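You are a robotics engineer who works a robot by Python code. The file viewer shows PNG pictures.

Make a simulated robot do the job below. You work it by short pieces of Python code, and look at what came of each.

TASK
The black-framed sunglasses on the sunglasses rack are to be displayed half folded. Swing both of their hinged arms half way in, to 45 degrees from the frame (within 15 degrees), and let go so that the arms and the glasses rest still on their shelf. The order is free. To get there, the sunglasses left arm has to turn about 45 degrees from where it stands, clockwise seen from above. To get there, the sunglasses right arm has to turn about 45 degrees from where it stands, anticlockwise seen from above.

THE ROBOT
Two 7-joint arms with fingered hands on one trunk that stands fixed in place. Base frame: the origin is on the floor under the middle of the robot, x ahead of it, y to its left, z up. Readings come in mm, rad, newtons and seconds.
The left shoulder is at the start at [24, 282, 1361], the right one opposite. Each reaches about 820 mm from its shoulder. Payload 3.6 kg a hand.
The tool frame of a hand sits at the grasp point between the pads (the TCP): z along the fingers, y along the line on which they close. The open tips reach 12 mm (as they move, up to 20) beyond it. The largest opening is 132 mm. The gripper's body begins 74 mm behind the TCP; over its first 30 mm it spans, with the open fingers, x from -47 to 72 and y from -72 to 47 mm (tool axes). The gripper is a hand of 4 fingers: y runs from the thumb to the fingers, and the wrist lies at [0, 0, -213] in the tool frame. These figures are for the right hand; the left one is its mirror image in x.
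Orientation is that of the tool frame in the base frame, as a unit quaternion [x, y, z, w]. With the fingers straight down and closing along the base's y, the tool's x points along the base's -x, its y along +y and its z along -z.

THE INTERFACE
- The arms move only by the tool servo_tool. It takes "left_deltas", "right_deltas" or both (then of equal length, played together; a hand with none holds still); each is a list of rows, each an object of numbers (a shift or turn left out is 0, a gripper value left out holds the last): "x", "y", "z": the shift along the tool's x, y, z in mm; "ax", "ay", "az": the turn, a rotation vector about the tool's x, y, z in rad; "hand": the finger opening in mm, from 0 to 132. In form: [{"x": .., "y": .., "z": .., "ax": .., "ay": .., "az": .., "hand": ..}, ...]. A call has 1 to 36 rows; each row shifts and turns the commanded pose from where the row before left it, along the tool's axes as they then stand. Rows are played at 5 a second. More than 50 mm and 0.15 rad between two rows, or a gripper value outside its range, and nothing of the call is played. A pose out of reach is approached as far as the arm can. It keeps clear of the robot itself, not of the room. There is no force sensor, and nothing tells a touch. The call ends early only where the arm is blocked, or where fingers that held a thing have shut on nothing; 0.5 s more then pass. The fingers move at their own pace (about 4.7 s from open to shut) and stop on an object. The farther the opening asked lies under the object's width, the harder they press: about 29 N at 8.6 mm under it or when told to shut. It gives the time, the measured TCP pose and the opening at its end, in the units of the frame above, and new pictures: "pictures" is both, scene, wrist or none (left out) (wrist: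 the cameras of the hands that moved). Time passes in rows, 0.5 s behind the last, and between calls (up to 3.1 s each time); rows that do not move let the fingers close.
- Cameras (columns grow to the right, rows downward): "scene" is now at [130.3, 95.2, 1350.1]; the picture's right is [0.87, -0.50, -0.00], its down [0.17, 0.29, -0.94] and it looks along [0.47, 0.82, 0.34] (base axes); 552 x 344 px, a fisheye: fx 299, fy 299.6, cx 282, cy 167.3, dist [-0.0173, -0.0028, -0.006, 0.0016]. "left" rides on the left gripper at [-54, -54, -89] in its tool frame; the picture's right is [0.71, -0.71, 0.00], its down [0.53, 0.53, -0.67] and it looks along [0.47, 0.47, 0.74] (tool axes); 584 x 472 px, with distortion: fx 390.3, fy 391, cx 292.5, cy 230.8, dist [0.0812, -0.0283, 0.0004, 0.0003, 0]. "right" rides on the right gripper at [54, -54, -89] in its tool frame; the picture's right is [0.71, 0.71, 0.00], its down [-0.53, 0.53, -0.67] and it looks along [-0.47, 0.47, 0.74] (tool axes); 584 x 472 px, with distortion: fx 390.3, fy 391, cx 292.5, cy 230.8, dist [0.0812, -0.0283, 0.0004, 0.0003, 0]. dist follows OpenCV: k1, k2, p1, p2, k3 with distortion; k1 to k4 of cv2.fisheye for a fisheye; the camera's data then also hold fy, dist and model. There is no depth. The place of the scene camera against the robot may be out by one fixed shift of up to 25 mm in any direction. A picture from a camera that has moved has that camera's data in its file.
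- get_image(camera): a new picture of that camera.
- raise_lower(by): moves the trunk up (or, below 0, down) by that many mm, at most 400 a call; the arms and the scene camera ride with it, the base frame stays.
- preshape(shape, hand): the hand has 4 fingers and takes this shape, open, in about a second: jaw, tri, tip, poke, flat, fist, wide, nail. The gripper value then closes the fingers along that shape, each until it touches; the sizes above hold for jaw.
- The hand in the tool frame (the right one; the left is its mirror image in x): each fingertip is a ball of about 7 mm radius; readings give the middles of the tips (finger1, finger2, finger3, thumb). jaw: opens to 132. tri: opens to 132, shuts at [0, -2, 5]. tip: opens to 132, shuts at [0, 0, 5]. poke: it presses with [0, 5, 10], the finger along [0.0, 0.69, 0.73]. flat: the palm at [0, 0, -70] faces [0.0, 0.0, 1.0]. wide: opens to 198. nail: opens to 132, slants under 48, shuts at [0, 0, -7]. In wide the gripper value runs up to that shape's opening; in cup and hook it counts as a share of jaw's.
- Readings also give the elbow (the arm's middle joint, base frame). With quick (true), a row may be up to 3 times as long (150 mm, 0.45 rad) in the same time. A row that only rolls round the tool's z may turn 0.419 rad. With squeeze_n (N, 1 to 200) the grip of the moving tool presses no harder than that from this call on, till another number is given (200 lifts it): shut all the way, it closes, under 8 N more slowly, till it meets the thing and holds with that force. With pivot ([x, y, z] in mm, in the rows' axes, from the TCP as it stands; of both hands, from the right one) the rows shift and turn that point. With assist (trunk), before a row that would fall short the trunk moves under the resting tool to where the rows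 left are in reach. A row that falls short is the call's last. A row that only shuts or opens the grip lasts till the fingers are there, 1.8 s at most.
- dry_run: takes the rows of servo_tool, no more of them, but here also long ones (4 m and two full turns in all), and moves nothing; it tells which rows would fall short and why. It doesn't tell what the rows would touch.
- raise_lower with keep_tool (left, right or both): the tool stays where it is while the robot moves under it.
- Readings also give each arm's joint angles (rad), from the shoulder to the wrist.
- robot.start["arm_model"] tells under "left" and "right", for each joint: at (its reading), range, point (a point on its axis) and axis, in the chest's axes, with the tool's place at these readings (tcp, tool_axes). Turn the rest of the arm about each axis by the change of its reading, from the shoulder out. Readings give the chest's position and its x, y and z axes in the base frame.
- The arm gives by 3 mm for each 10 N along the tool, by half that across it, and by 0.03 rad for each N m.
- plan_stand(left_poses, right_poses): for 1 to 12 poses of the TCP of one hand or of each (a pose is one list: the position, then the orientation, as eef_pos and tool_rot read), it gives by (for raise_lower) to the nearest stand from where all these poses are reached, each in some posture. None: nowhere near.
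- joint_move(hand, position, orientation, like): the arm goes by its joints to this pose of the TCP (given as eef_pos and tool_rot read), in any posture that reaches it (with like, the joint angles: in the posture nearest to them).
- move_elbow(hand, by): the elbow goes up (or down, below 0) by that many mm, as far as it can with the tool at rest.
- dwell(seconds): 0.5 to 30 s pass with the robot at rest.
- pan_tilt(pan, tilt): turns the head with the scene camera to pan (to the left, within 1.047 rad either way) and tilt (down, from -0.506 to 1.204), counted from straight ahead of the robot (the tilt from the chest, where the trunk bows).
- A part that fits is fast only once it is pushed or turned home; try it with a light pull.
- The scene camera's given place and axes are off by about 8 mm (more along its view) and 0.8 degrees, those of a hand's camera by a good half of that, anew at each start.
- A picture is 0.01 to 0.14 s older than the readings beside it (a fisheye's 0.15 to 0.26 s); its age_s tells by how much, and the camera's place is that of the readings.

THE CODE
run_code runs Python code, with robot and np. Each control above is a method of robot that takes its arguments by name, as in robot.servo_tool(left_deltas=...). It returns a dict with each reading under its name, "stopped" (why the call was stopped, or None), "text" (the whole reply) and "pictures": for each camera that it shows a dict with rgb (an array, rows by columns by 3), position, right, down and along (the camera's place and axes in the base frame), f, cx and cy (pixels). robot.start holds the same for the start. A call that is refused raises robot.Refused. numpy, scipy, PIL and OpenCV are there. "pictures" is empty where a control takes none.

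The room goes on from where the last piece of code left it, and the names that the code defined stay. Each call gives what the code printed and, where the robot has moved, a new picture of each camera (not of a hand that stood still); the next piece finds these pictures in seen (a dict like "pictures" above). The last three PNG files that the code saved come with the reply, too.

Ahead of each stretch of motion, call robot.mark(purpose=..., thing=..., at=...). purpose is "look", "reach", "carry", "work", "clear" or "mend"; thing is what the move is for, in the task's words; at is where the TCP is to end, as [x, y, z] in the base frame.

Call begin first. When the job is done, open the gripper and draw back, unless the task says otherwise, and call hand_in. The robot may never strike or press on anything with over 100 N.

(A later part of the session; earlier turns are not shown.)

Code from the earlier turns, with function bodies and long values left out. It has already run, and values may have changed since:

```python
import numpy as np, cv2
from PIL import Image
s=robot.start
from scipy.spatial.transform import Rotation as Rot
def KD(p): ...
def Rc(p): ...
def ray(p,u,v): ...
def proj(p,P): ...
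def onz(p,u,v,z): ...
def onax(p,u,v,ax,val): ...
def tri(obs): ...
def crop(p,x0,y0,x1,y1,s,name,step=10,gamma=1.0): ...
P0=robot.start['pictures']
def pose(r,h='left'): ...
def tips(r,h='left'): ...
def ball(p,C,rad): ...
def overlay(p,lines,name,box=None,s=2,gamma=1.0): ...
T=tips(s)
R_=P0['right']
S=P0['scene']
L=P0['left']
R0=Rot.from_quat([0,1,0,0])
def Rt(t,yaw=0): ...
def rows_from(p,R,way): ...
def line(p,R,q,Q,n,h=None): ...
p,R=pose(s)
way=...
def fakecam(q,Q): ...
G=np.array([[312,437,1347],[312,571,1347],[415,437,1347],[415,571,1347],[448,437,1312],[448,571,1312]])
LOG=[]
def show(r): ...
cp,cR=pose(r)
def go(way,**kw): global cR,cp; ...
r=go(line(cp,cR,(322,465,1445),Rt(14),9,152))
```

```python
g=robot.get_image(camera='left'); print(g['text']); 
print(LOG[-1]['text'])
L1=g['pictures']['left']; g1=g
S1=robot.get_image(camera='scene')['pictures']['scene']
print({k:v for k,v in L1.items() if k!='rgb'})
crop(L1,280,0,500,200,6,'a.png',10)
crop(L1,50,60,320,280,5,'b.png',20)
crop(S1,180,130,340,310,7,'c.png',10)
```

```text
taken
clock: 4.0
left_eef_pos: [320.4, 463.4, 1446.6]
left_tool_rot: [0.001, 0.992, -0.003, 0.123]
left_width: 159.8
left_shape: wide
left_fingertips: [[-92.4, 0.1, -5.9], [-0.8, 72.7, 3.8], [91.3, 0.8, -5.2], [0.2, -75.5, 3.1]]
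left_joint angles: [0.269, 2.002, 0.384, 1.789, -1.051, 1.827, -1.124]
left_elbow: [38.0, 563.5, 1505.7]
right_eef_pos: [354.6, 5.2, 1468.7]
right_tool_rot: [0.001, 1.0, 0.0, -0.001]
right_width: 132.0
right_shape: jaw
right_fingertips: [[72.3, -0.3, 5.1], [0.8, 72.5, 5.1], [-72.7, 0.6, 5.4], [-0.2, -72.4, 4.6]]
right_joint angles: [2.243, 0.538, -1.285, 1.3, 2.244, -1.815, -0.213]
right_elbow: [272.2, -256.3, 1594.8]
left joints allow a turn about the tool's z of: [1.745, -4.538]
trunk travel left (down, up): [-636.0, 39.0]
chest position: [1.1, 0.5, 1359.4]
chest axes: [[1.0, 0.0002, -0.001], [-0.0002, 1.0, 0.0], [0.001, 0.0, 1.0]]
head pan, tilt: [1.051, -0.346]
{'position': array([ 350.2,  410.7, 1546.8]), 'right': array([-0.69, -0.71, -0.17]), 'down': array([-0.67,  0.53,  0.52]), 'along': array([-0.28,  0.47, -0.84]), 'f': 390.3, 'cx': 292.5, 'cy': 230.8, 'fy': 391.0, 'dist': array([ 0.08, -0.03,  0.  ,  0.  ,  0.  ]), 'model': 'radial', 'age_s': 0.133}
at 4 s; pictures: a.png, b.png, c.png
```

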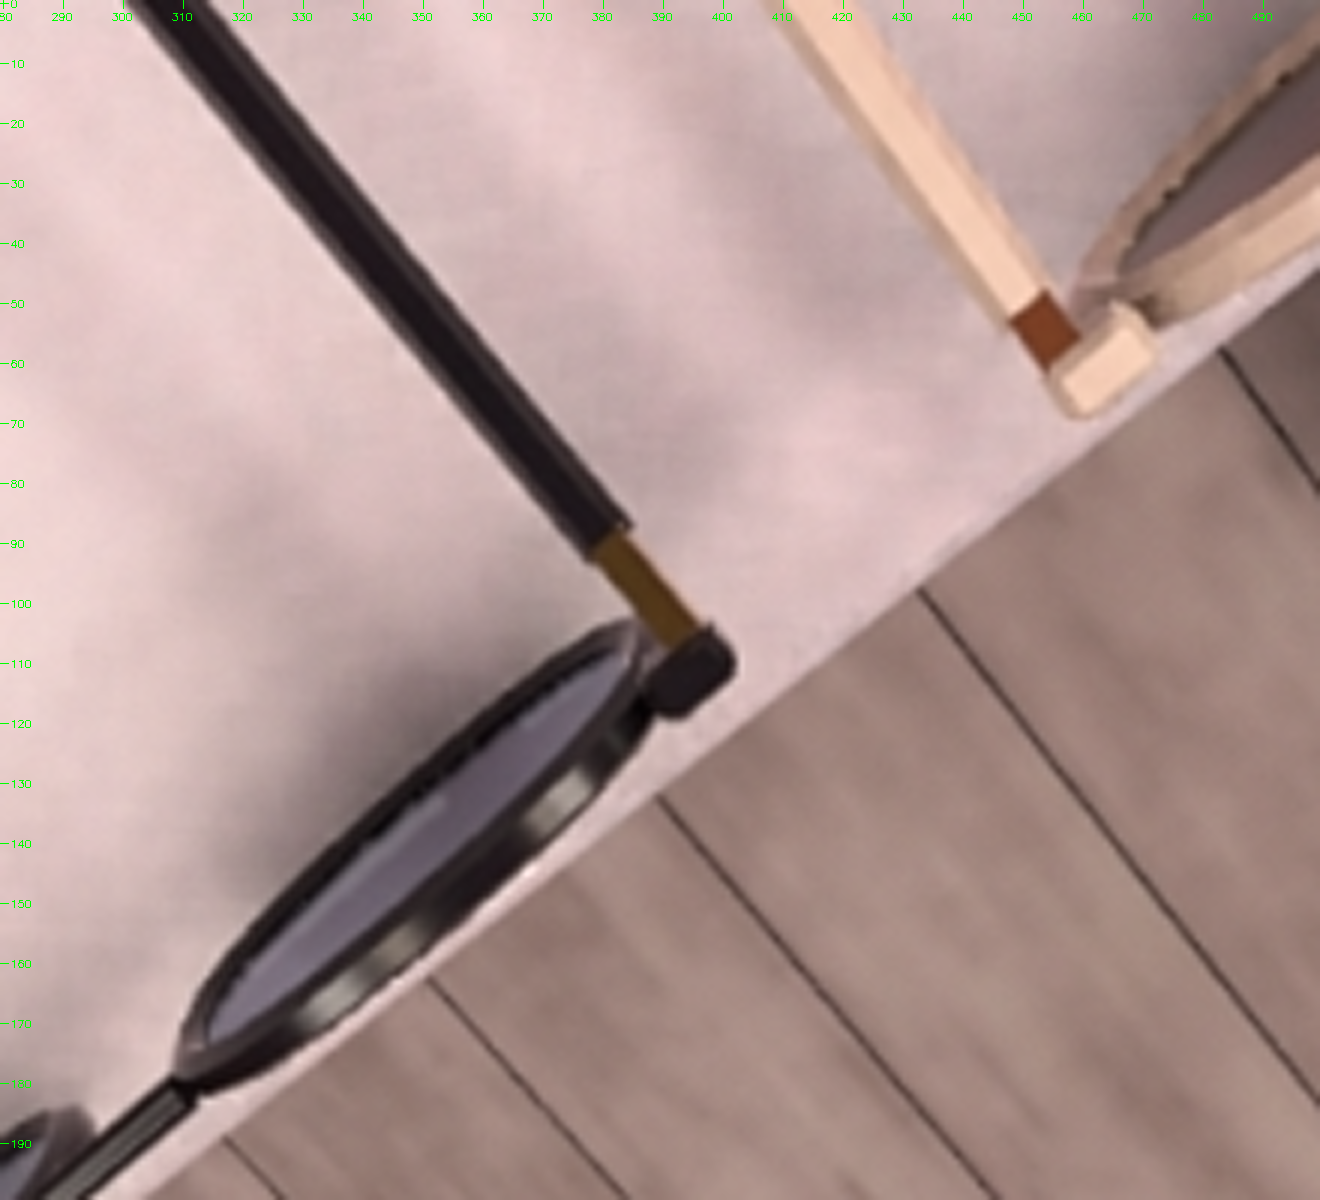

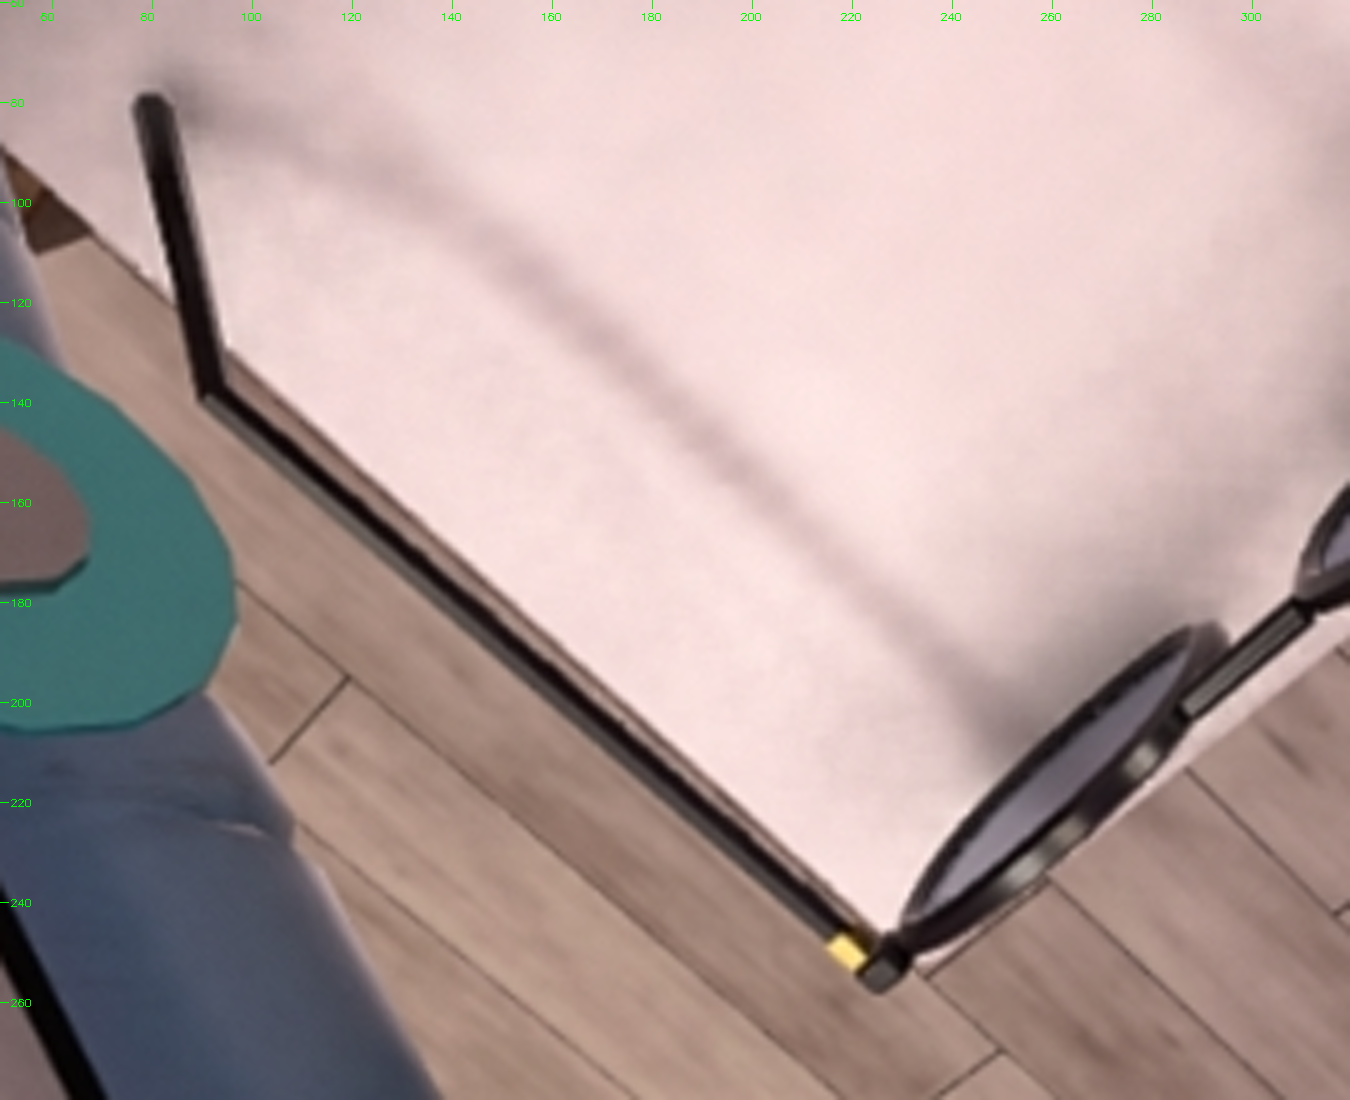

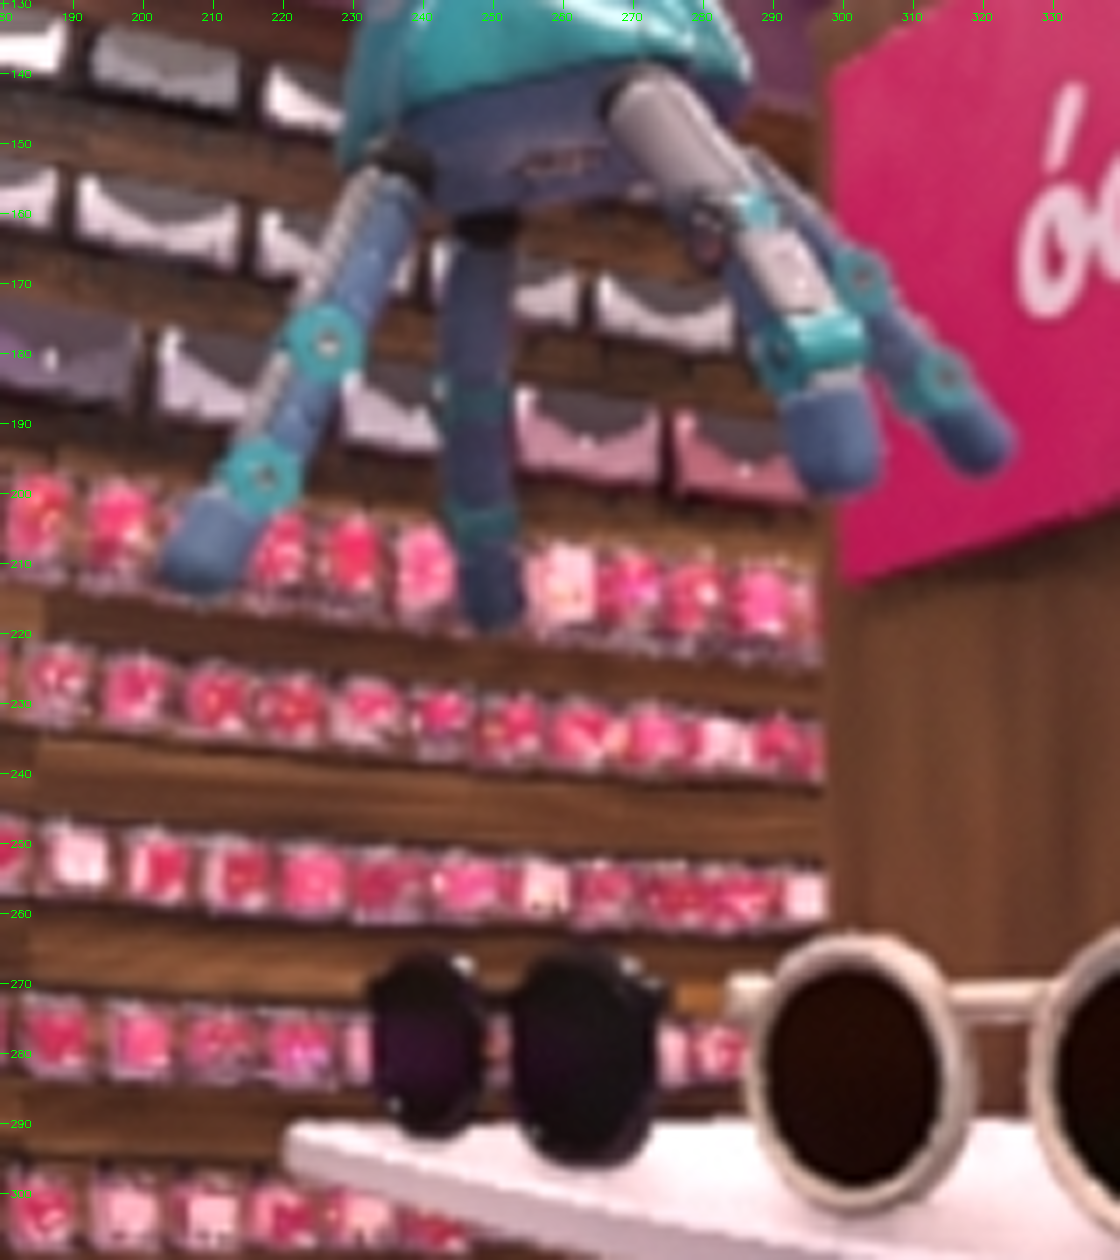

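```python
from scipy.optimize import least_squares
def adj(p,d):
    c=dict(p); M=Rc(p); c['position']=np.array(p['position'])+M@d[:3]
    M2=M@Rot.from_rotvec(d[3:6]).as_matrix()
    c['right'],c['down'],c['along']=M2.T; return c
def W(r,h,x):
    p,R=pose(r,h); return p+R.apply(np.array(x,float))
L0=P0['left'];R0c=P0['right']
names=['hR','hL','wL','cornerFL','cornerFR','cornerBR']
init=dict(hR=[308,437,1349],hL=[308,570,1349],wL=[308,400,1349],cornerFL=[292,600,1312],cornerFR=[295,82,1312],cornerBR=[470,82,1312])
def res(x,verbose=False):
    dl,dr,ds=x[:6],x[6:12],x[12:18]; r1,z1,r2,z2,w,back=x[18:24]; P=dict(zip(names,x[24:].reshape(-1,3)))
    l0,l1,r0,sc=adj(L0,dl),adj(L1,dl),adj(R0c,dr),adj(S,ds)
    o=[]
    def add(n,c,X,uv,sg):
        e=(proj(c,X)[0]-uv); o.extend(e/sg)
        if verbose: print(n,e)
    def vt(r,h,i):
        t=np.array(r[h+'_fingertips'][i]); b=np.array([*(t[:2]/np.linalg.norm(t[:2])*35),-70]); d=(t-b)/np.linalg.norm(t-b)
        return W(r,h,t-back*d)
    add('l h1',l0,W(s,'left',[-r1,-w,z1]),(101.3,59.8),4);add('l h2',l0,W(s,'left',[-r2,-w,z2]),(103.8,166.3),5)
    add('l th',l0,W(s,'left',[-w,-r1,z1]),(559.8,57.8),5);add('l f3h1',l0,W(s,'left',[r1,-w,z1]),(460.3,342.8),2);add('l f3h2',l0,W(s,'left',[r2,-w,z2]),(474.8,408.8),2)
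    add('r h1',r0,W(s,'right',[r1,-w,z1]),(510.8,56.8),4);add('r h2',r0,W(s,'right',[r2,-w,z2]),(516.3,165.8),5)
    add('r th',r0,W(s,'right',[w,-r1,z1]),(37.8,54.3),5);add('r f3h1',r0,W(s,'right',[-r1,-w,z1]),(132.8,343.8),2)
    add('l t1',l0,vt(s,'left',0),(86,40),7);add('l t2',l0,vt(s,'left',1),(183,316),3);add('l t3',l0,vt(s,'left',2),(436,317),3)
    add('l1 t2',l1,vt(g1,'left',1),(179,322),3);add('l1 t3',l1,vt(g1,'left',2),(468,359),3)
    add('r t1',r0,vt(s,'right',0),(521,37),7);add('r t2',r0,vt(s,'right',1),(412,315),3);add('r t3',r0,vt(s,'right',2),(157,316),3)
    for i,uv in enumerate([(315,164.5),(226.5,172),(176,135.5),(292.5,118.5)]): add('s t',sc,vt(s,'left',i),uv,1.5)
    for i,uv in enumerate([(319,192.5),(249.7,215),(208.5,209),(298.7,194)]): add('s1 t',sc,vt(g1,'left',i),uv,1.2)
    add('hR l1',l1,P['hR'],(394.7,111.5),2);add('hR s',sc,P['hR'],(272.3,271.8),1)
    add('hL l1',l1,P['hL'],(226.3,252),2);add('hL s',sc,P['hL'],(233.7,271.8),1);add('hL l0',l0,P['hL'],(4,235),2)
    add('wL l1',l1,P['wL'],(463,59.5),2);add('wL s',sc,P['wL'],(286.5,271.8),1);add('wL l0',l0,P['wL'],(128,64),4)
    add('c l1',l1,P['cornerFL'],(233,254),3);add('c s',sc,P['cornerFL'],(220.5,290),1)
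    add('cFR',r0,P['cornerFR'],(443,77),2);add('cBR',r0,P['cornerBR'],(259,226),2)
    o.extend([(P['cornerFR'][2]-P['cornerFL'][2])/.5,(P['cornerBR'][2]-P['cornerFL'][2])/.5])
    e=P['cornerFL']-P['cornerFR'];e/=np.linalg.norm(e);n=np.array([e[1],-e[0],0]);z=P['cornerFL'][2]
    o.append((P['cornerBR']-P['cornerFR'])@e/.5)
    for c,uv in [(l1,(483,57)),(l1,(389,132)),(l1,(316,189)),(l0,(213,0)),(l0,(130,110)),(r0,(480,122))]:
        v=(onz(c,*uv,z)-P['cornerFL'])@n;o.append(v/1.5)
        if verbose: print('edge',v)
    o.extend(dl[:3]/4);o.extend(dl[3:]/.007);o.extend(dr[:3]/4);o.extend(dr[3:]/.007);o.extend(ds[:3]/12);o.extend(ds[3:]/.012);o.append(back/2)
    return np.array(o)
x0=np.r_[np.zeros(18),66,-12,55,-35,9,0,np.array([init[n] for n in names]).ravel()]
sol=least_squares(res,x0,x_scale='jac');x=sol.x;res(x,True)
print(sol.cost);print('dl',x[:3],np.degrees(x[3:6]));print('dr',x[6:9],np.degrees(x[9:12]));print('ds',x[12:15],np.degrees(x[15:18]));print(x[18:24])
sd=np.sqrt(np.diag(np.linalg.inv(sol.jac.T@sol.jac)))
for n,P,e in zip(names,x[24:].reshape(-1,3),sd[24:].reshape(-1,3)):print(n,P,e)
DL,DS=x[:6].copy(),x[12:18].copy()
l1=adj(L1,DL);zh=x[26];zs=x[35]
for n,uv in dict(Rh=(393.7,105.5),Rg=(381,90),Rend=(308.5,0),Re1=(301,0),Re2=(316,0),Lh=(223,249),Lbend=(91.5,138),Wh=(457,58),Wend=(415,0)).items():print(n,onz(l1,*uv,zh))
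print('Ltip',onz(l1,79.5,81,zs+2))
```

```text
Traceback (most recent call last):
  File "code7", line 45, in <module>
    sol=least_squares(res,x0,x_scale='jac');x=sol.x;res(x,True)
  File "code7", line 27, in res
    add('l1 t2',l1,vt(g1,'left',1),(179,322),3);add('l1 t3',l1,vt(g1,'left',2),(468,359),3)
                   ~~^^^^^^^^^^^^^
  File "code7", line 20, in vt
    t=np.array(r[h+'_fingertips'][i]); b=np.array([*(t[:2]/np.linalg.norm(t[:2])*35),-70]); d=(t-b)/np.linalg.norm(t-b)
               ~^^^^^^^^^^^^^^^^^
KeyError: 'left_fingertips'
at 4 s; pictures: none, as the robot has not moved
```

```python
g1=LOG[0]
sol=least_squares(res,x0,x_scale='jac');x=sol.x;res(x,True)
print(sol.cost);print('dl',x[:3],np.degrees(x[3:6]));print('dr',x[6:9],np.degrees(x[9:12]));print('ds',x[12:15],np.degrees(x[15:18]));print(x[18:24])
sd=np.sqrt(np.diag(np.linalg.inv(sol.jac.T@sol.jac)))
for n,P,e in zip(names,x[24:].reshape(-1,3),sd[24:].reshape(-1,3)):print(n,P,e)
DL,DS=x[:6].copy(),x[12:18].copy()
l1=adj(L1,DL);zh=x[26];zs=x[35]
for n,uv in dict(Rh=(393.7,105.5),Rg=(381,90),Rend=(308.5,0),Re1=(301,0),Re2=(316,0),Lh=(223,249),Lbend=(91.5,138),Wh=(457,58),Wend=(415,0)).items():print(n,onz(l1,*uv,zh))
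print('Ltip',onz(l1,79.5,81,zs+2))
for r_,c in((s,L0),(g1,L1)):
    p_,Q=pose(r_);print(Q.inv().apply(c['position']-p_),Q.inv().apply(c['along'])*100)
```

```text
l h1 [-1.95  1.16]
l h2 [-3.21  1.08]
l th [-3.51 -0.2 ]
l f3h1 [ 1.01 -0.67]
l f3h2 [-0.84 -0.51]
r h1 [ 0.97 -0.17]
r h2 [0.48 1.45]
r th [2.43 0.24]
r f3h1 [-1.16  0.09]
l t1 [ 8.88 -0.14]
l t2 [ 0.31 -1.84]
l t3 [ 2.04 -0.81]
l1 t2 [ 2.1 -1.2]
l1 t3 [0.47 2.4 ]
r t1 [-9.8  -0.98]
r t2 [ 2.77 -0.47]
r t3 [-0.54 -0.5 ]
s t [-0.66  1.17]
s t [0.47 0.76]
s t [1.33 0.54]
s t [-0.17  0.29]
s1 t [ 0.51 -0.5 ]
s1 t [ 0.1  -0.42]
s1 t [-1.89 -1.11]
s1 t [ 0.32 -1.18]
hR l1 [0.21 0.86]
hR s [0.57 0.16]
hL l1 [0.65 0.85]
hL s [-0.11  0.14]
hL l0 [-0.81 -0.76]
wL l1 [0.44 0.36]
wL s [-0.42  0.06]
wL l0 [-2.82 -3.15]
c l1 [1.32 2.36]
c s [0.16 0.51]
cFR [ 1.1 -0.8]
cBR [-0.01 -0.01]
edge 0.11467525552646746
edge 0.31858550821843723
edge 1.1238685139852598
edge -1.7385110393111038
edge -1.1786620203853875
edge -0.7362936364220696
15.101452946985189
dl [-6.73 -3.3  -4.78] [ 0.24 -0.1   0.01]
dr [ 1.66 -0.72 -2.22] [0.07 0.07 0.06]
ds [-0.02  0.88  8.55] [ 0.31 -0.14  0.01]
[ 67.71 -13.24  57.82 -39.2    6.68   1.  ]
hR [ 311.1   435.16 1352.43] [1.01 1.12 2.25]
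hL [ 309.1   567.71 1351.01] [1.15 2.21 2.27]
wL [ 309.81  400.73 1352.56] [0.92 1.08 2.13]
cornerFL [ 295.21  591.46 1317.96] [1.31 3.08 2.55]
cornerFR [ 297.02   80.49 1317.96] [1.36 2.06 2.6 ]
cornerBR [ 465.6    81.09 1317.96] [2.81 2.14 2.6 ]
Rh [ 314.06  433.69 1352.43]
Rg [ 323.69  433.77 1352.43]
Rend [ 373.8   434.18 1352.43]
Re1 [ 376.09  436.53 1352.43]
Re2 [ 371.53  431.84 1352.43]
Lh [ 313.06  566.45 1352.43]
Lbend [ 410.77  569.4  1352.43]
Wh [ 312.24  402.24 1352.43]
Wend [ 342.53  402.48 1352.43]
Ltip [ 442.55  568.5  1319.96]
[-51.7  -52.12 -90.4 ] [47.23 47.16 74.46]
[-53.44 -53.19 -89.56] [47.26 47.21 74.41]
at 4 s; pictures: none, as the robot has not moved
```

```python
robot.mark(purpose='reach',thing='arms of the black-framed sunglasses',at=[365,501,1350])
r=go(line(cp,cR,(365,502,1378),Rt(26,0.8),8,165))
print(tips(r))
l2=adj(r['pictures']['left'],DL);s2=adj(r['pictures']['scene'],DS)
HR=np.array([313.5,433.7,1352.]);HL=np.array([312.5,566.6,1352.])
def model(tr=0.5,tl=1.5):
    out=[np.array([HR,HL])]
    for H,t in((HR,tr),(HL,tl)):
        d=np.array([np.cos(np.radians(t)),np.sin(np.radians(t)),0])
        out.append(np.array([H+d*k for k in np.linspace(0,98,8)]+[H+d*130+[0,0,-32]]))
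    return out
overlay(l2,model()+[ball(l2,c,7) for c in tips(r)],'a.png',s=2)
overlay(s2,model()+[ball(s2,c,7) for c in tips(r)],'b.png',box=(200,180,360,320),s=7)
```

```text
{'stopped': None, 'clock': 6.6, 'left_eef_pos': [364.7, 499.5, 1379.6], 'left_tool_rot': [-0.006, 0.974, 0.0, 0.225], 'left_width': 165.7, 'left_fingertips': [[-89.0, -0.9, -5.1], [-0.2, 88.8, -4.4], [89.1, 0.4, -5.3], [-0.5, -89.6, -6.1]], 'left_joint angles': [0.147, 1.641, 0.541, 1.923, -1.447, 1.766, -1.127], 'left_elbow': [55.1, 592.3, 1403.4], 'chest position': [1.2, 0.7, 1359.5]}
[[ 442.45  499.63 1423.22]
 [ 361.91  588.28 1383.4 ]
 [ 282.3   498.84 1345.28]
 [ 363.52  409.9  1385.54]]
at 7 s; pictures: scene, left, a.png, b.png
```

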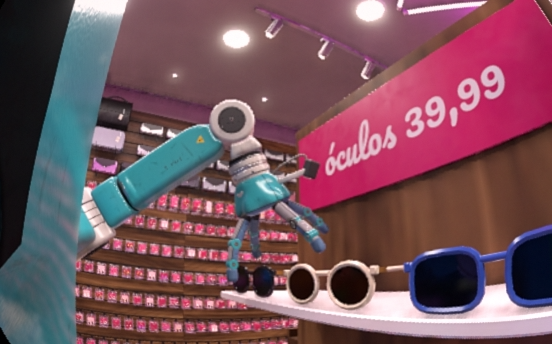

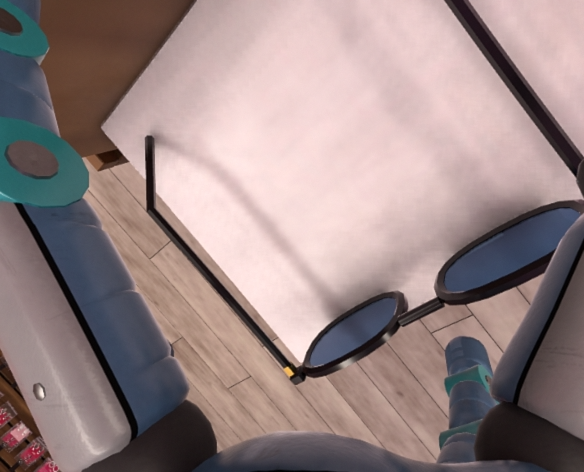

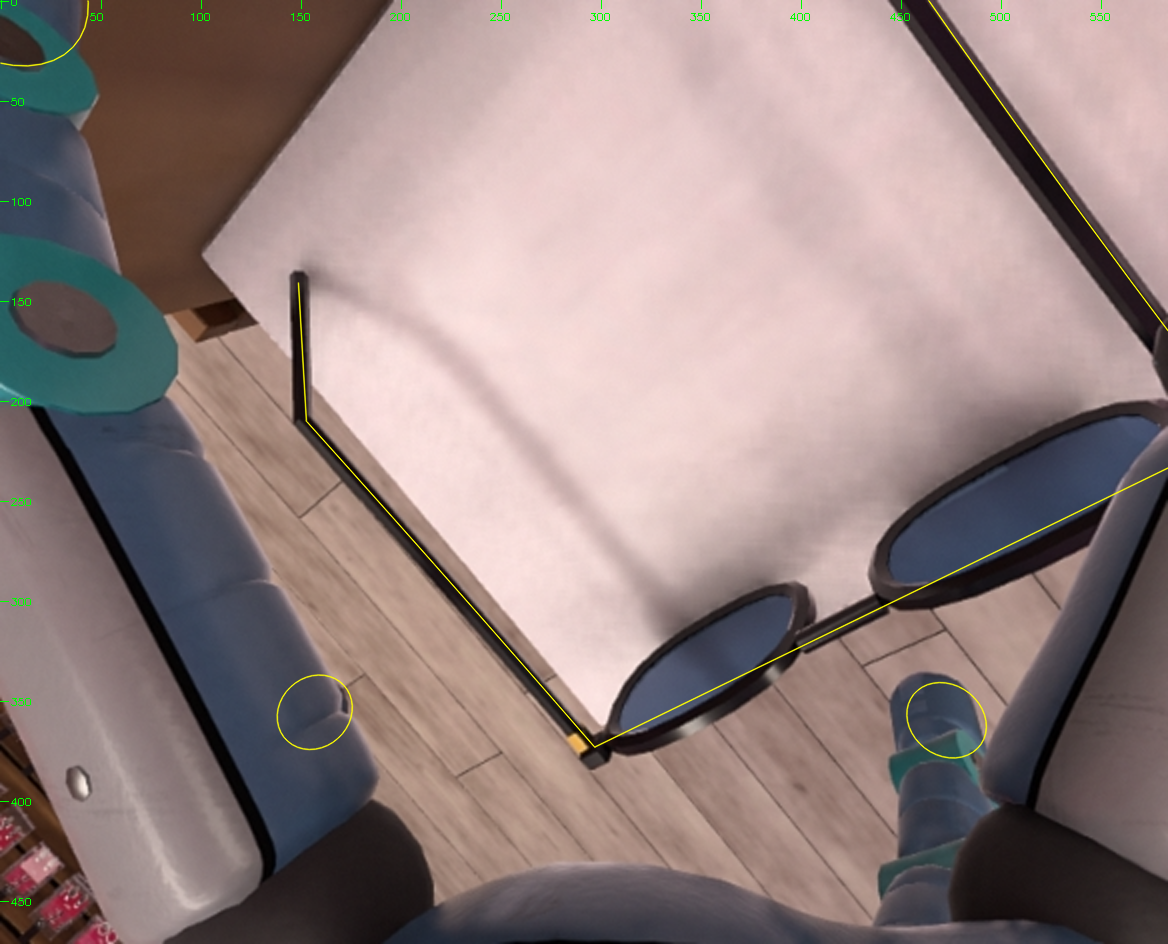

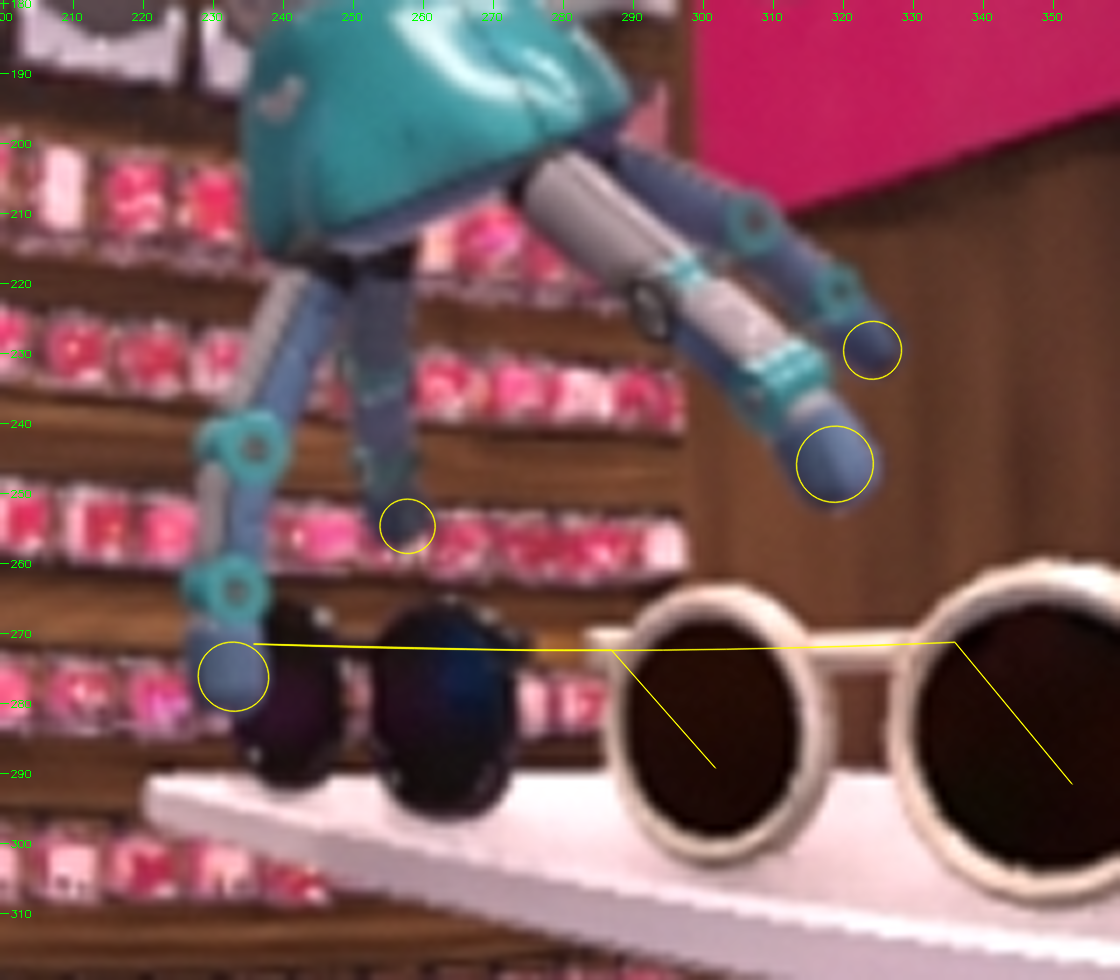

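```python
l1=adj(L1,DL)
print('bend',tri([(l1,91.5,138),(l2,150.5,209)]))
print('Ltip',tri([(l1,79.5,81),(l2,149,139)]))
print('Lblock',tri([(l1,226.3,252),(l2,297,376)]))
print('bridge',tri([(l1,298.5,191.5),(l2,421,311.5)]))
for z in (1350,1352,1354):
    print(z,'Rarm',onz(l2,456,0,z),onz(l2,575,160,z),'|',onz(l1,308.5,0,z),onz(l1,381,90,z),'Larm',onz(l2,150.5,209,z),onz(l2,292,372,z))
for z in (1316,1318,1320): print('back',onz(l2,101,127,z),onz(l2,196,0,z),'front',onz(l2,425,300,z))
crop(l2,260,180,584,400,4,'a.png',20,gamma=.7)
```

```text
bend (array([ 411.98,  572.79, 1348.34]), [0.14850714713019303, 0.148507147130205])
Ltip (array([ 436.57,  557.12, 1336.73]), [0.14498876976569808, 0.14498876976569344])
Lblock (array([ 309.27,  570.02, 1348.59]), [0.4275825366140345, 0.4275825366139185])
bridge (array([ 309.58,  503.01, 1346.09]), [0.2291436171923634, 0.22914361719259038])
1350 Rarm [ 392.03  435.62 1350.  ] [ 334.04  434.55 1350.  ] | [ 373.99  434.46 1350.  ] [ 323.26  434.05 1350.  ] Larm [ 411.75  571.45 1350.  ] [ 312.84  570.1  1350.  ]
1352 Rarm [ 391.88  435.82 1352.  ] [ 334.73  434.76 1352.  ] | [ 373.84  434.23 1352.  ] [ 323.61  433.82 1352.  ] Larm [ 411.32  569.68 1352.  ] [ 313.84  568.35 1352.  ]
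1354 Rarm [ 391.74  436.01 1354.  ] [ 335.43  434.98 1354.  ] | [ 373.68  434.   1354.  ] [ 323.96  433.6  1354.  ] Larm [ 410.89  567.91 1354.  ] [ 314.84  566.6  1354.  ]
back [ 466.21  590.37 1316.  ] [ 466.3   507.11 1316.  ] front [ 298.67  508.96 1316.  ]
back [ 465.23  588.73 1318.  ] [ 465.32  506.43 1318.  ] front [ 299.64  508.27 1318.  ]
back [ 464.25  587.09 1320.  ] [ 464.34  505.76 1320.  ] front [ 300.61  507.57 1320.  ]
at 7 s; pictures: a.png
```

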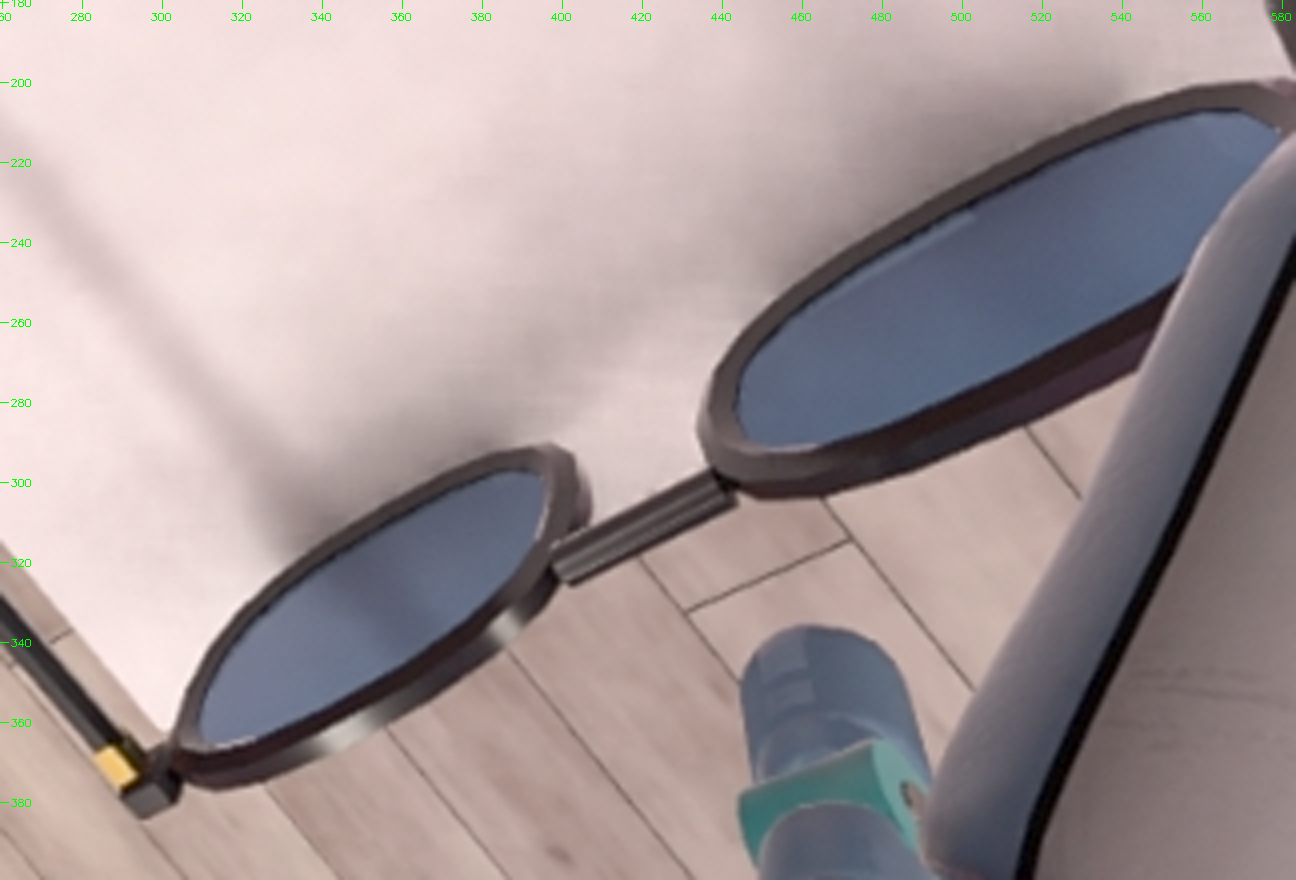

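```python
cp=cp+np.array([-0.8,-1.8,1.5])
robot.mark(purpose='reach',thing='arms of the black-framed sunglasses',at=[364,506,1353])
r=go(line(cp,cR,(363.5,505.5,1353),Rt(26,0.8),5,None),squeeze_n=4)
print(tips(r))
HR=np.array([313.5,434.5,1351.]);HL=np.array([312.3,568.8,1351.])
def look(r,tr=0.8,tl=0.8):
    global lc,sc
    pl=r['pictures'].get('left') or robot.get_image(camera='left')['pictures']['left']
    ps=r['pictures'].get('scene') or robot.get_image(camera='scene')['pictures']['scene']
    lc=adj(pl,DL);sc=adj(ps,DS)
    overlay(lc,model(tr,tl)+[ball(lc,c,7) for c in tips(r)],'a.png',s=2)
    overlay(sc,[ball(sc,c,7) for c in tips(r)],'b.png',box=(200,200,360,320),s=7,gamma=.8)
look(r)
```

```text
{'stopped': None, 'clock': 7.9, 'left_eef_pos': [364.1, 505.9, 1352.8], 'left_tool_rot': [-0.006, 0.974, 0.0, 0.225], 'left_width': 165.7, 'left_fingertips': [[-89.0, -0.9, -5.1], [-0.2, 88.8, -4.4], [89.1, 0.4, -5.3], [-0.5, -89.6, -6.1]], 'left_joint angles': [0.093, 1.559, 0.571, 1.97, -1.513, 1.768, -1.136], 'left_elbow': [55.2, 597.1, 1375.6], 'chest position': [1.3, 0.5, 1359.5]}
[[ 441.85  506.03 1396.42]
 [ 361.31  594.68 1356.6 ]
 [ 281.7   505.24 1318.48]
 [ 362.92  416.3  1358.74]]
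at 8 s; pictures: scene, left, a.png, b.png
```

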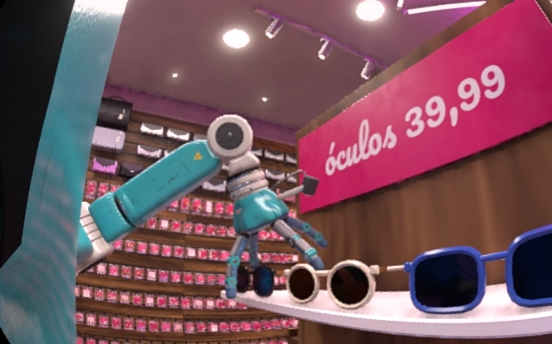

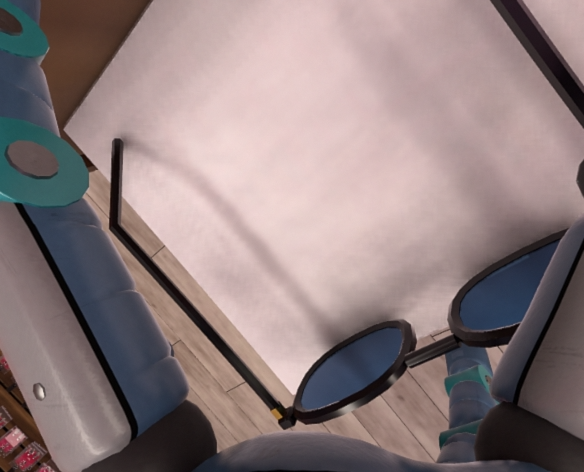

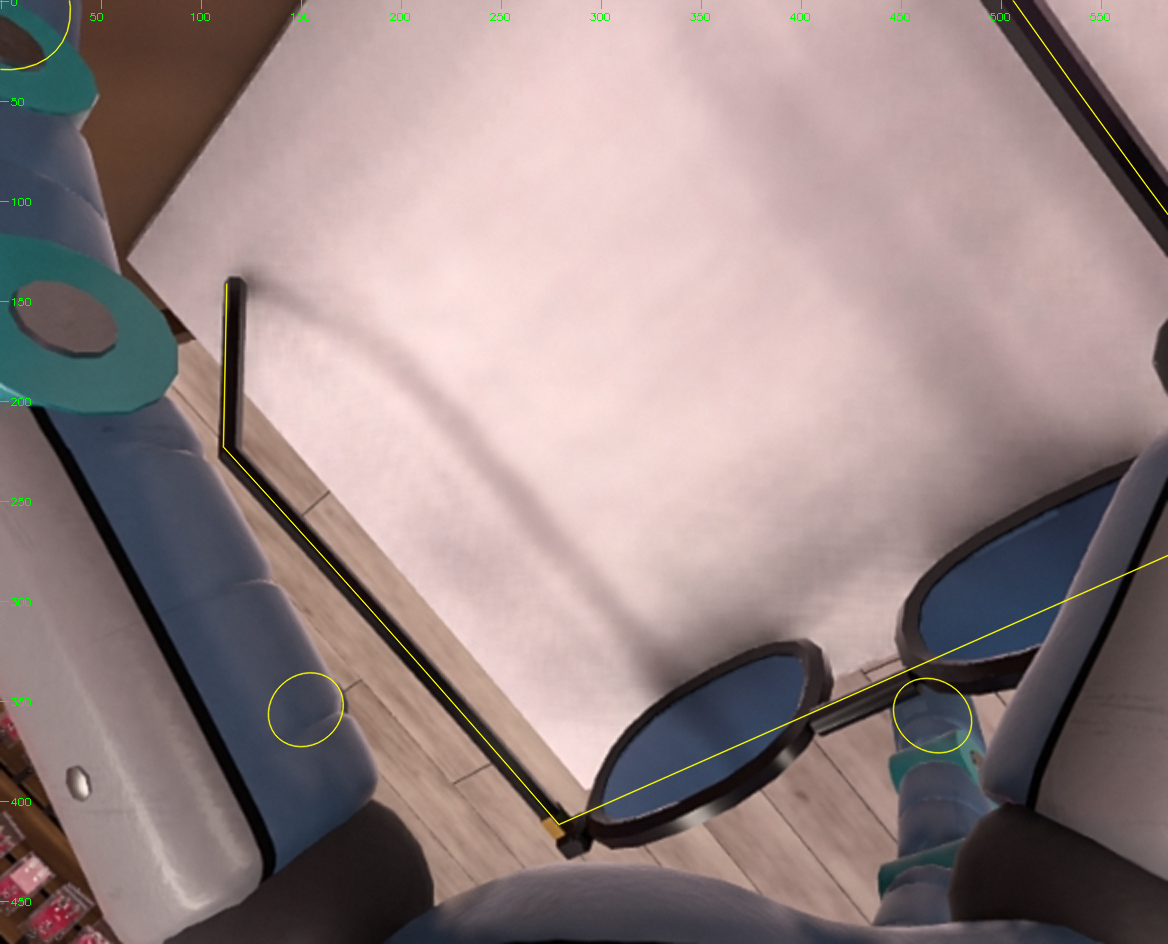

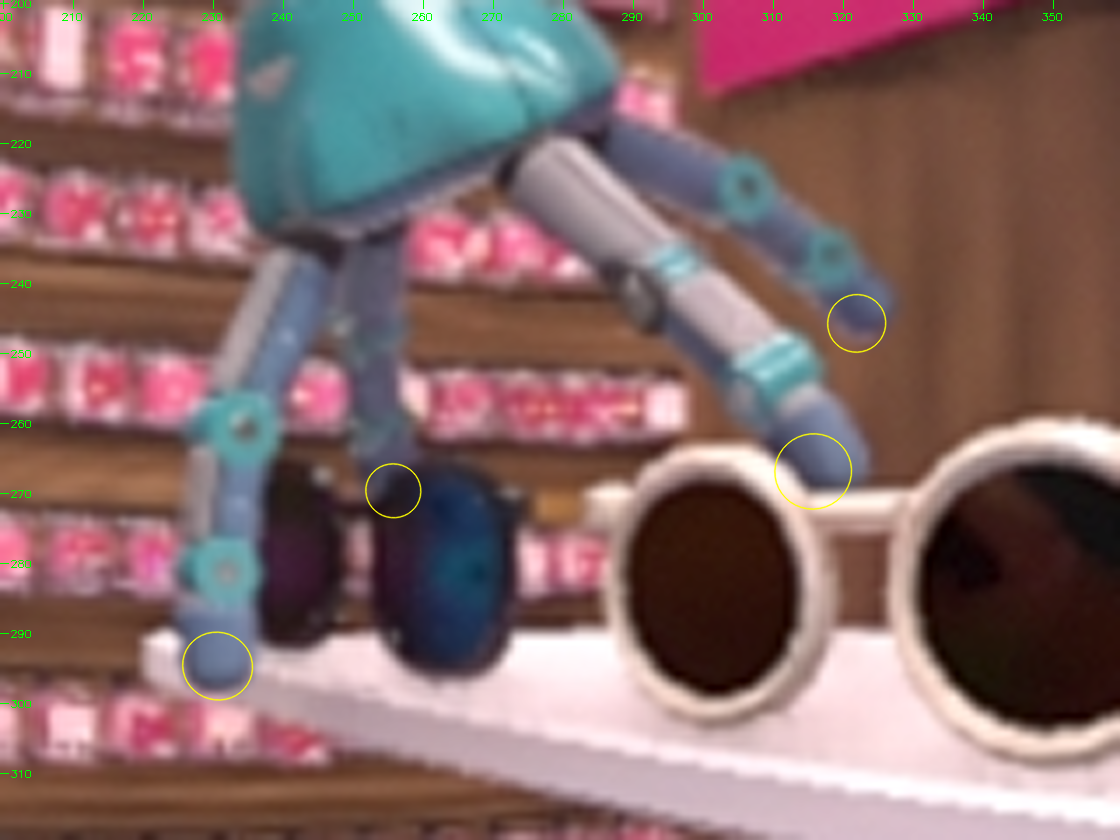

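```python
robot.mark(purpose='work',thing='both arms of the black-framed sunglasses',at=[354,502,1362])
r=robot.preshape(shape='tip',hand='left');LOG.append(r);show(r);print(r['text'][:200])
print(tips(r));look(r,8,0.8)
```

```text
{'stopped': None, 'clock': 8.8, 'left_eef_pos': [364.1, 506.0, 1353.3], 'left_tool_rot': [-0.006, 0.974, 0.0, 0.225], 'left_width': 131.5, 'left_fingertips': [[-94.4, 0.4, -8.0], [-0.7, 74.1, 5.4], [94.1, 0.1, -7.7], [-0.7, -72.8, 4.7]], 'left_joint angles': [0.093, 1.56, 0.571, 1.97, -1.513, 1.77, -1.136], 'left_elbow': [53.1, 593.1, 1374.5], 'chest position': [1.2, 0.6, 1359.5]}
clock: 8.8
left_eef_pos: [364.1, 506.0, 1353.3]
left_tool_rot: [-0.006, 0.974, 0.0, 0.225]
left_width: 131.5
left_shape: tip
left_fingertips: [[-94.4, 0.4, -8.0], [-0.7, 74.1, 5.4], [94.1, 0.1, -7.7],
[[ 445.42  507.48 1401.89]
 [ 366.23  580.12 1348.55]
 [ 276.16  504.98 1318.95]
 [ 367.64  433.23 1349.58]]
at 9 s; pictures: scene, left, a.png, b.png
```

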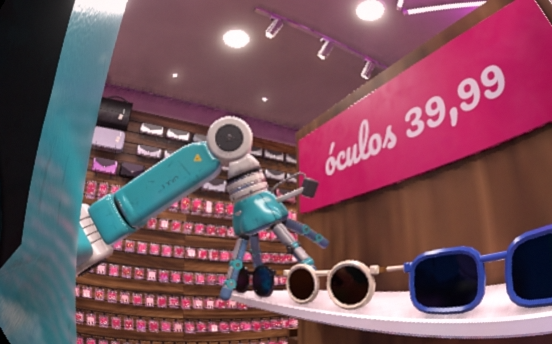

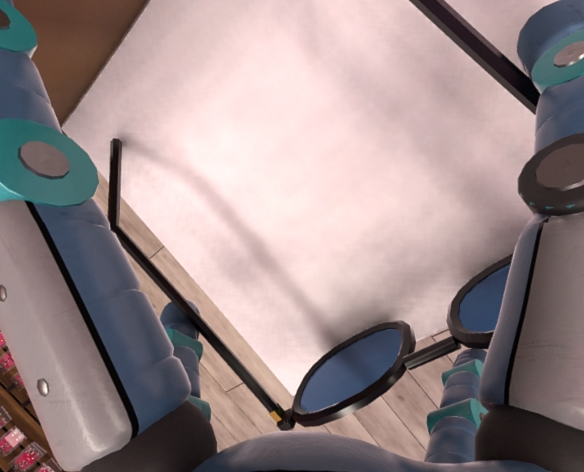

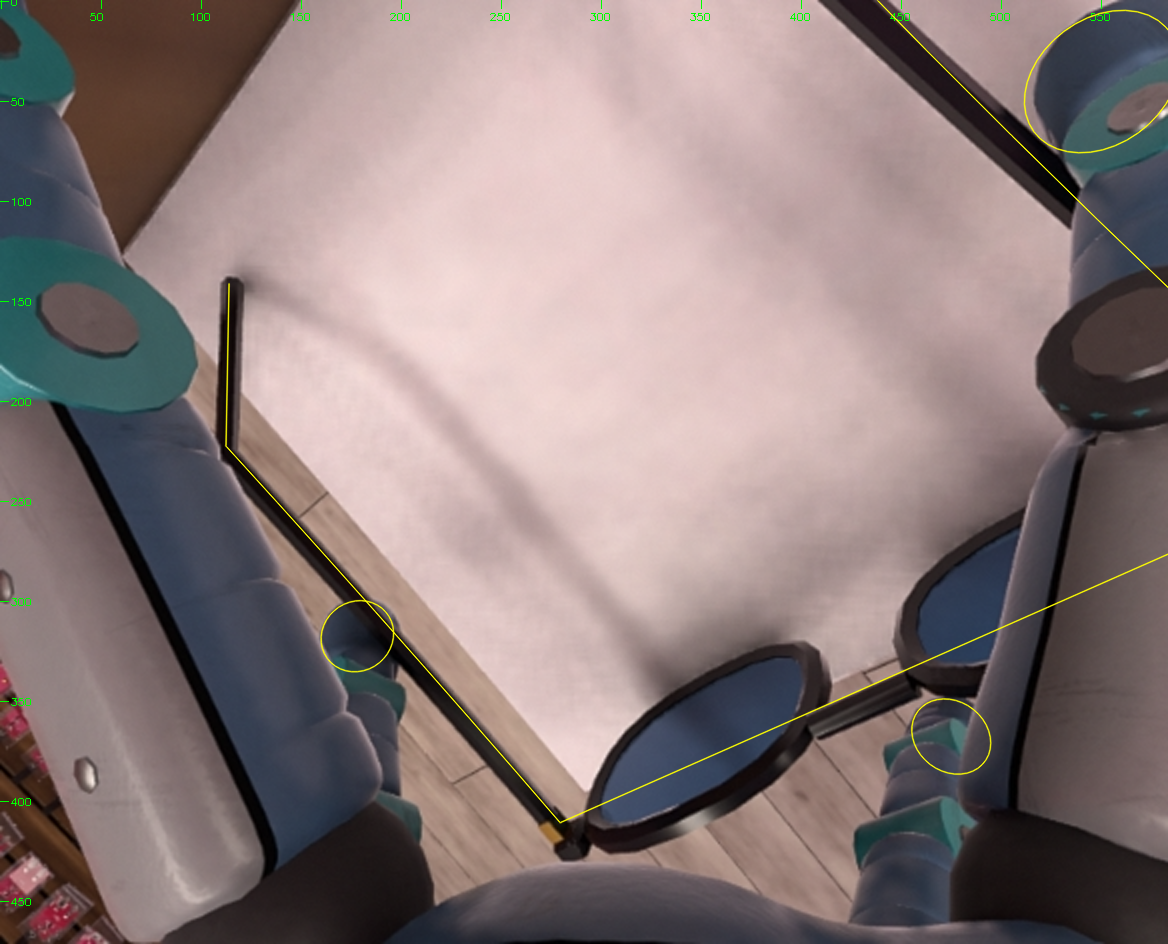

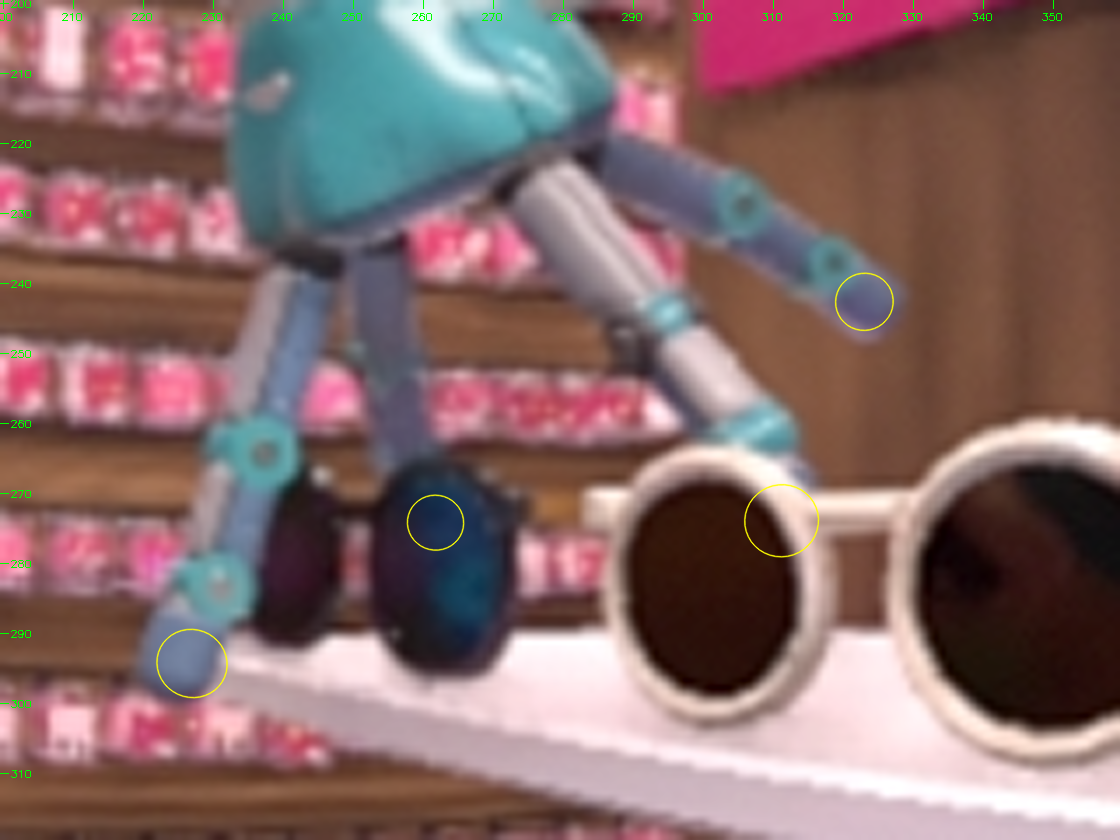

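```python
def ztip(rho): return 13-8*((rho-40)/33)**2
YAW=0.8;C0=(HR+HL)/2;WID=np.linalg.norm(HR-HL);E=10.5
def cfg(tr,tl,rr=53,z=1350):
    a,b=np.radians([tr,tl]);m=(a+b)/2
    xx=rr*np.cos(m)+E*np.sin(m)
    yr=xx*np.tan(a)-E/np.cos(a);yl=xx*np.tan(b)-E/np.cos(b)
    rho=(WID-yr-yl)/2
    c=C0+Rot.from_euler('z',YAW,degrees=True).apply([xx,(yr-yl)/2,0]);c[2]=z
    Q=Rt(26,YAW)
    return c-Q.apply([0,0,ztip(rho)]),Q,2*(rho-7)
way=[cfg(9.5+20.5*t,20*t) for t in np.linspace(0,1,9)[1:]]
for w in way:print(w[0],round(w[2],1))
r=go(way);print(tips(r));look(r,30.8,-19.2)
```

```text
[ 364.1   506.83 1355.4 ] 127.7
[ 363.75  506.89 1356.34] 122.9
[ 363.33  506.95 1357.21] 118.1
[ 362.85  507.03 1358.  ] 113.3
[ 362.3   507.11 1358.71] 108.5
[ 361.68  507.21 1359.34] 103.7
[ 360.99  507.31 1359.89] 98.9
[ 360.24  507.43 1360.37] 94.2
{'stopped': None, 'clock': 12.1, 'left_eef_pos': [361.0, 508.0, 1360.2], 'left_tool_rot': [-0.006, 0.974, 0.0, 0.225], 'left_width': 87.2, 'left_fingertips': [[-87.8, -0.6, -2.6], [0.3, 49.6, 6.2], [88.8, 0.2, -4.2], [0.2, -50.0, 5.2]], 'left_joint angles': [0.082, 1.576, 0.597, 1.958, -1.494, 1.778, -1.141], 'left_elbow': [49.4, 593.6, 1377.8], 'chest position': [1.3, -0.1, 1357.2]}
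[[ 438.76  508.42 1401.05]
 [ 362.87  557.61 1354.36]
 [ 279.36  507.15 1325.03]
 [ 363.69  458.02 1355.57]]
at 12 s; pictures: scene, left, a.png, b.png
```

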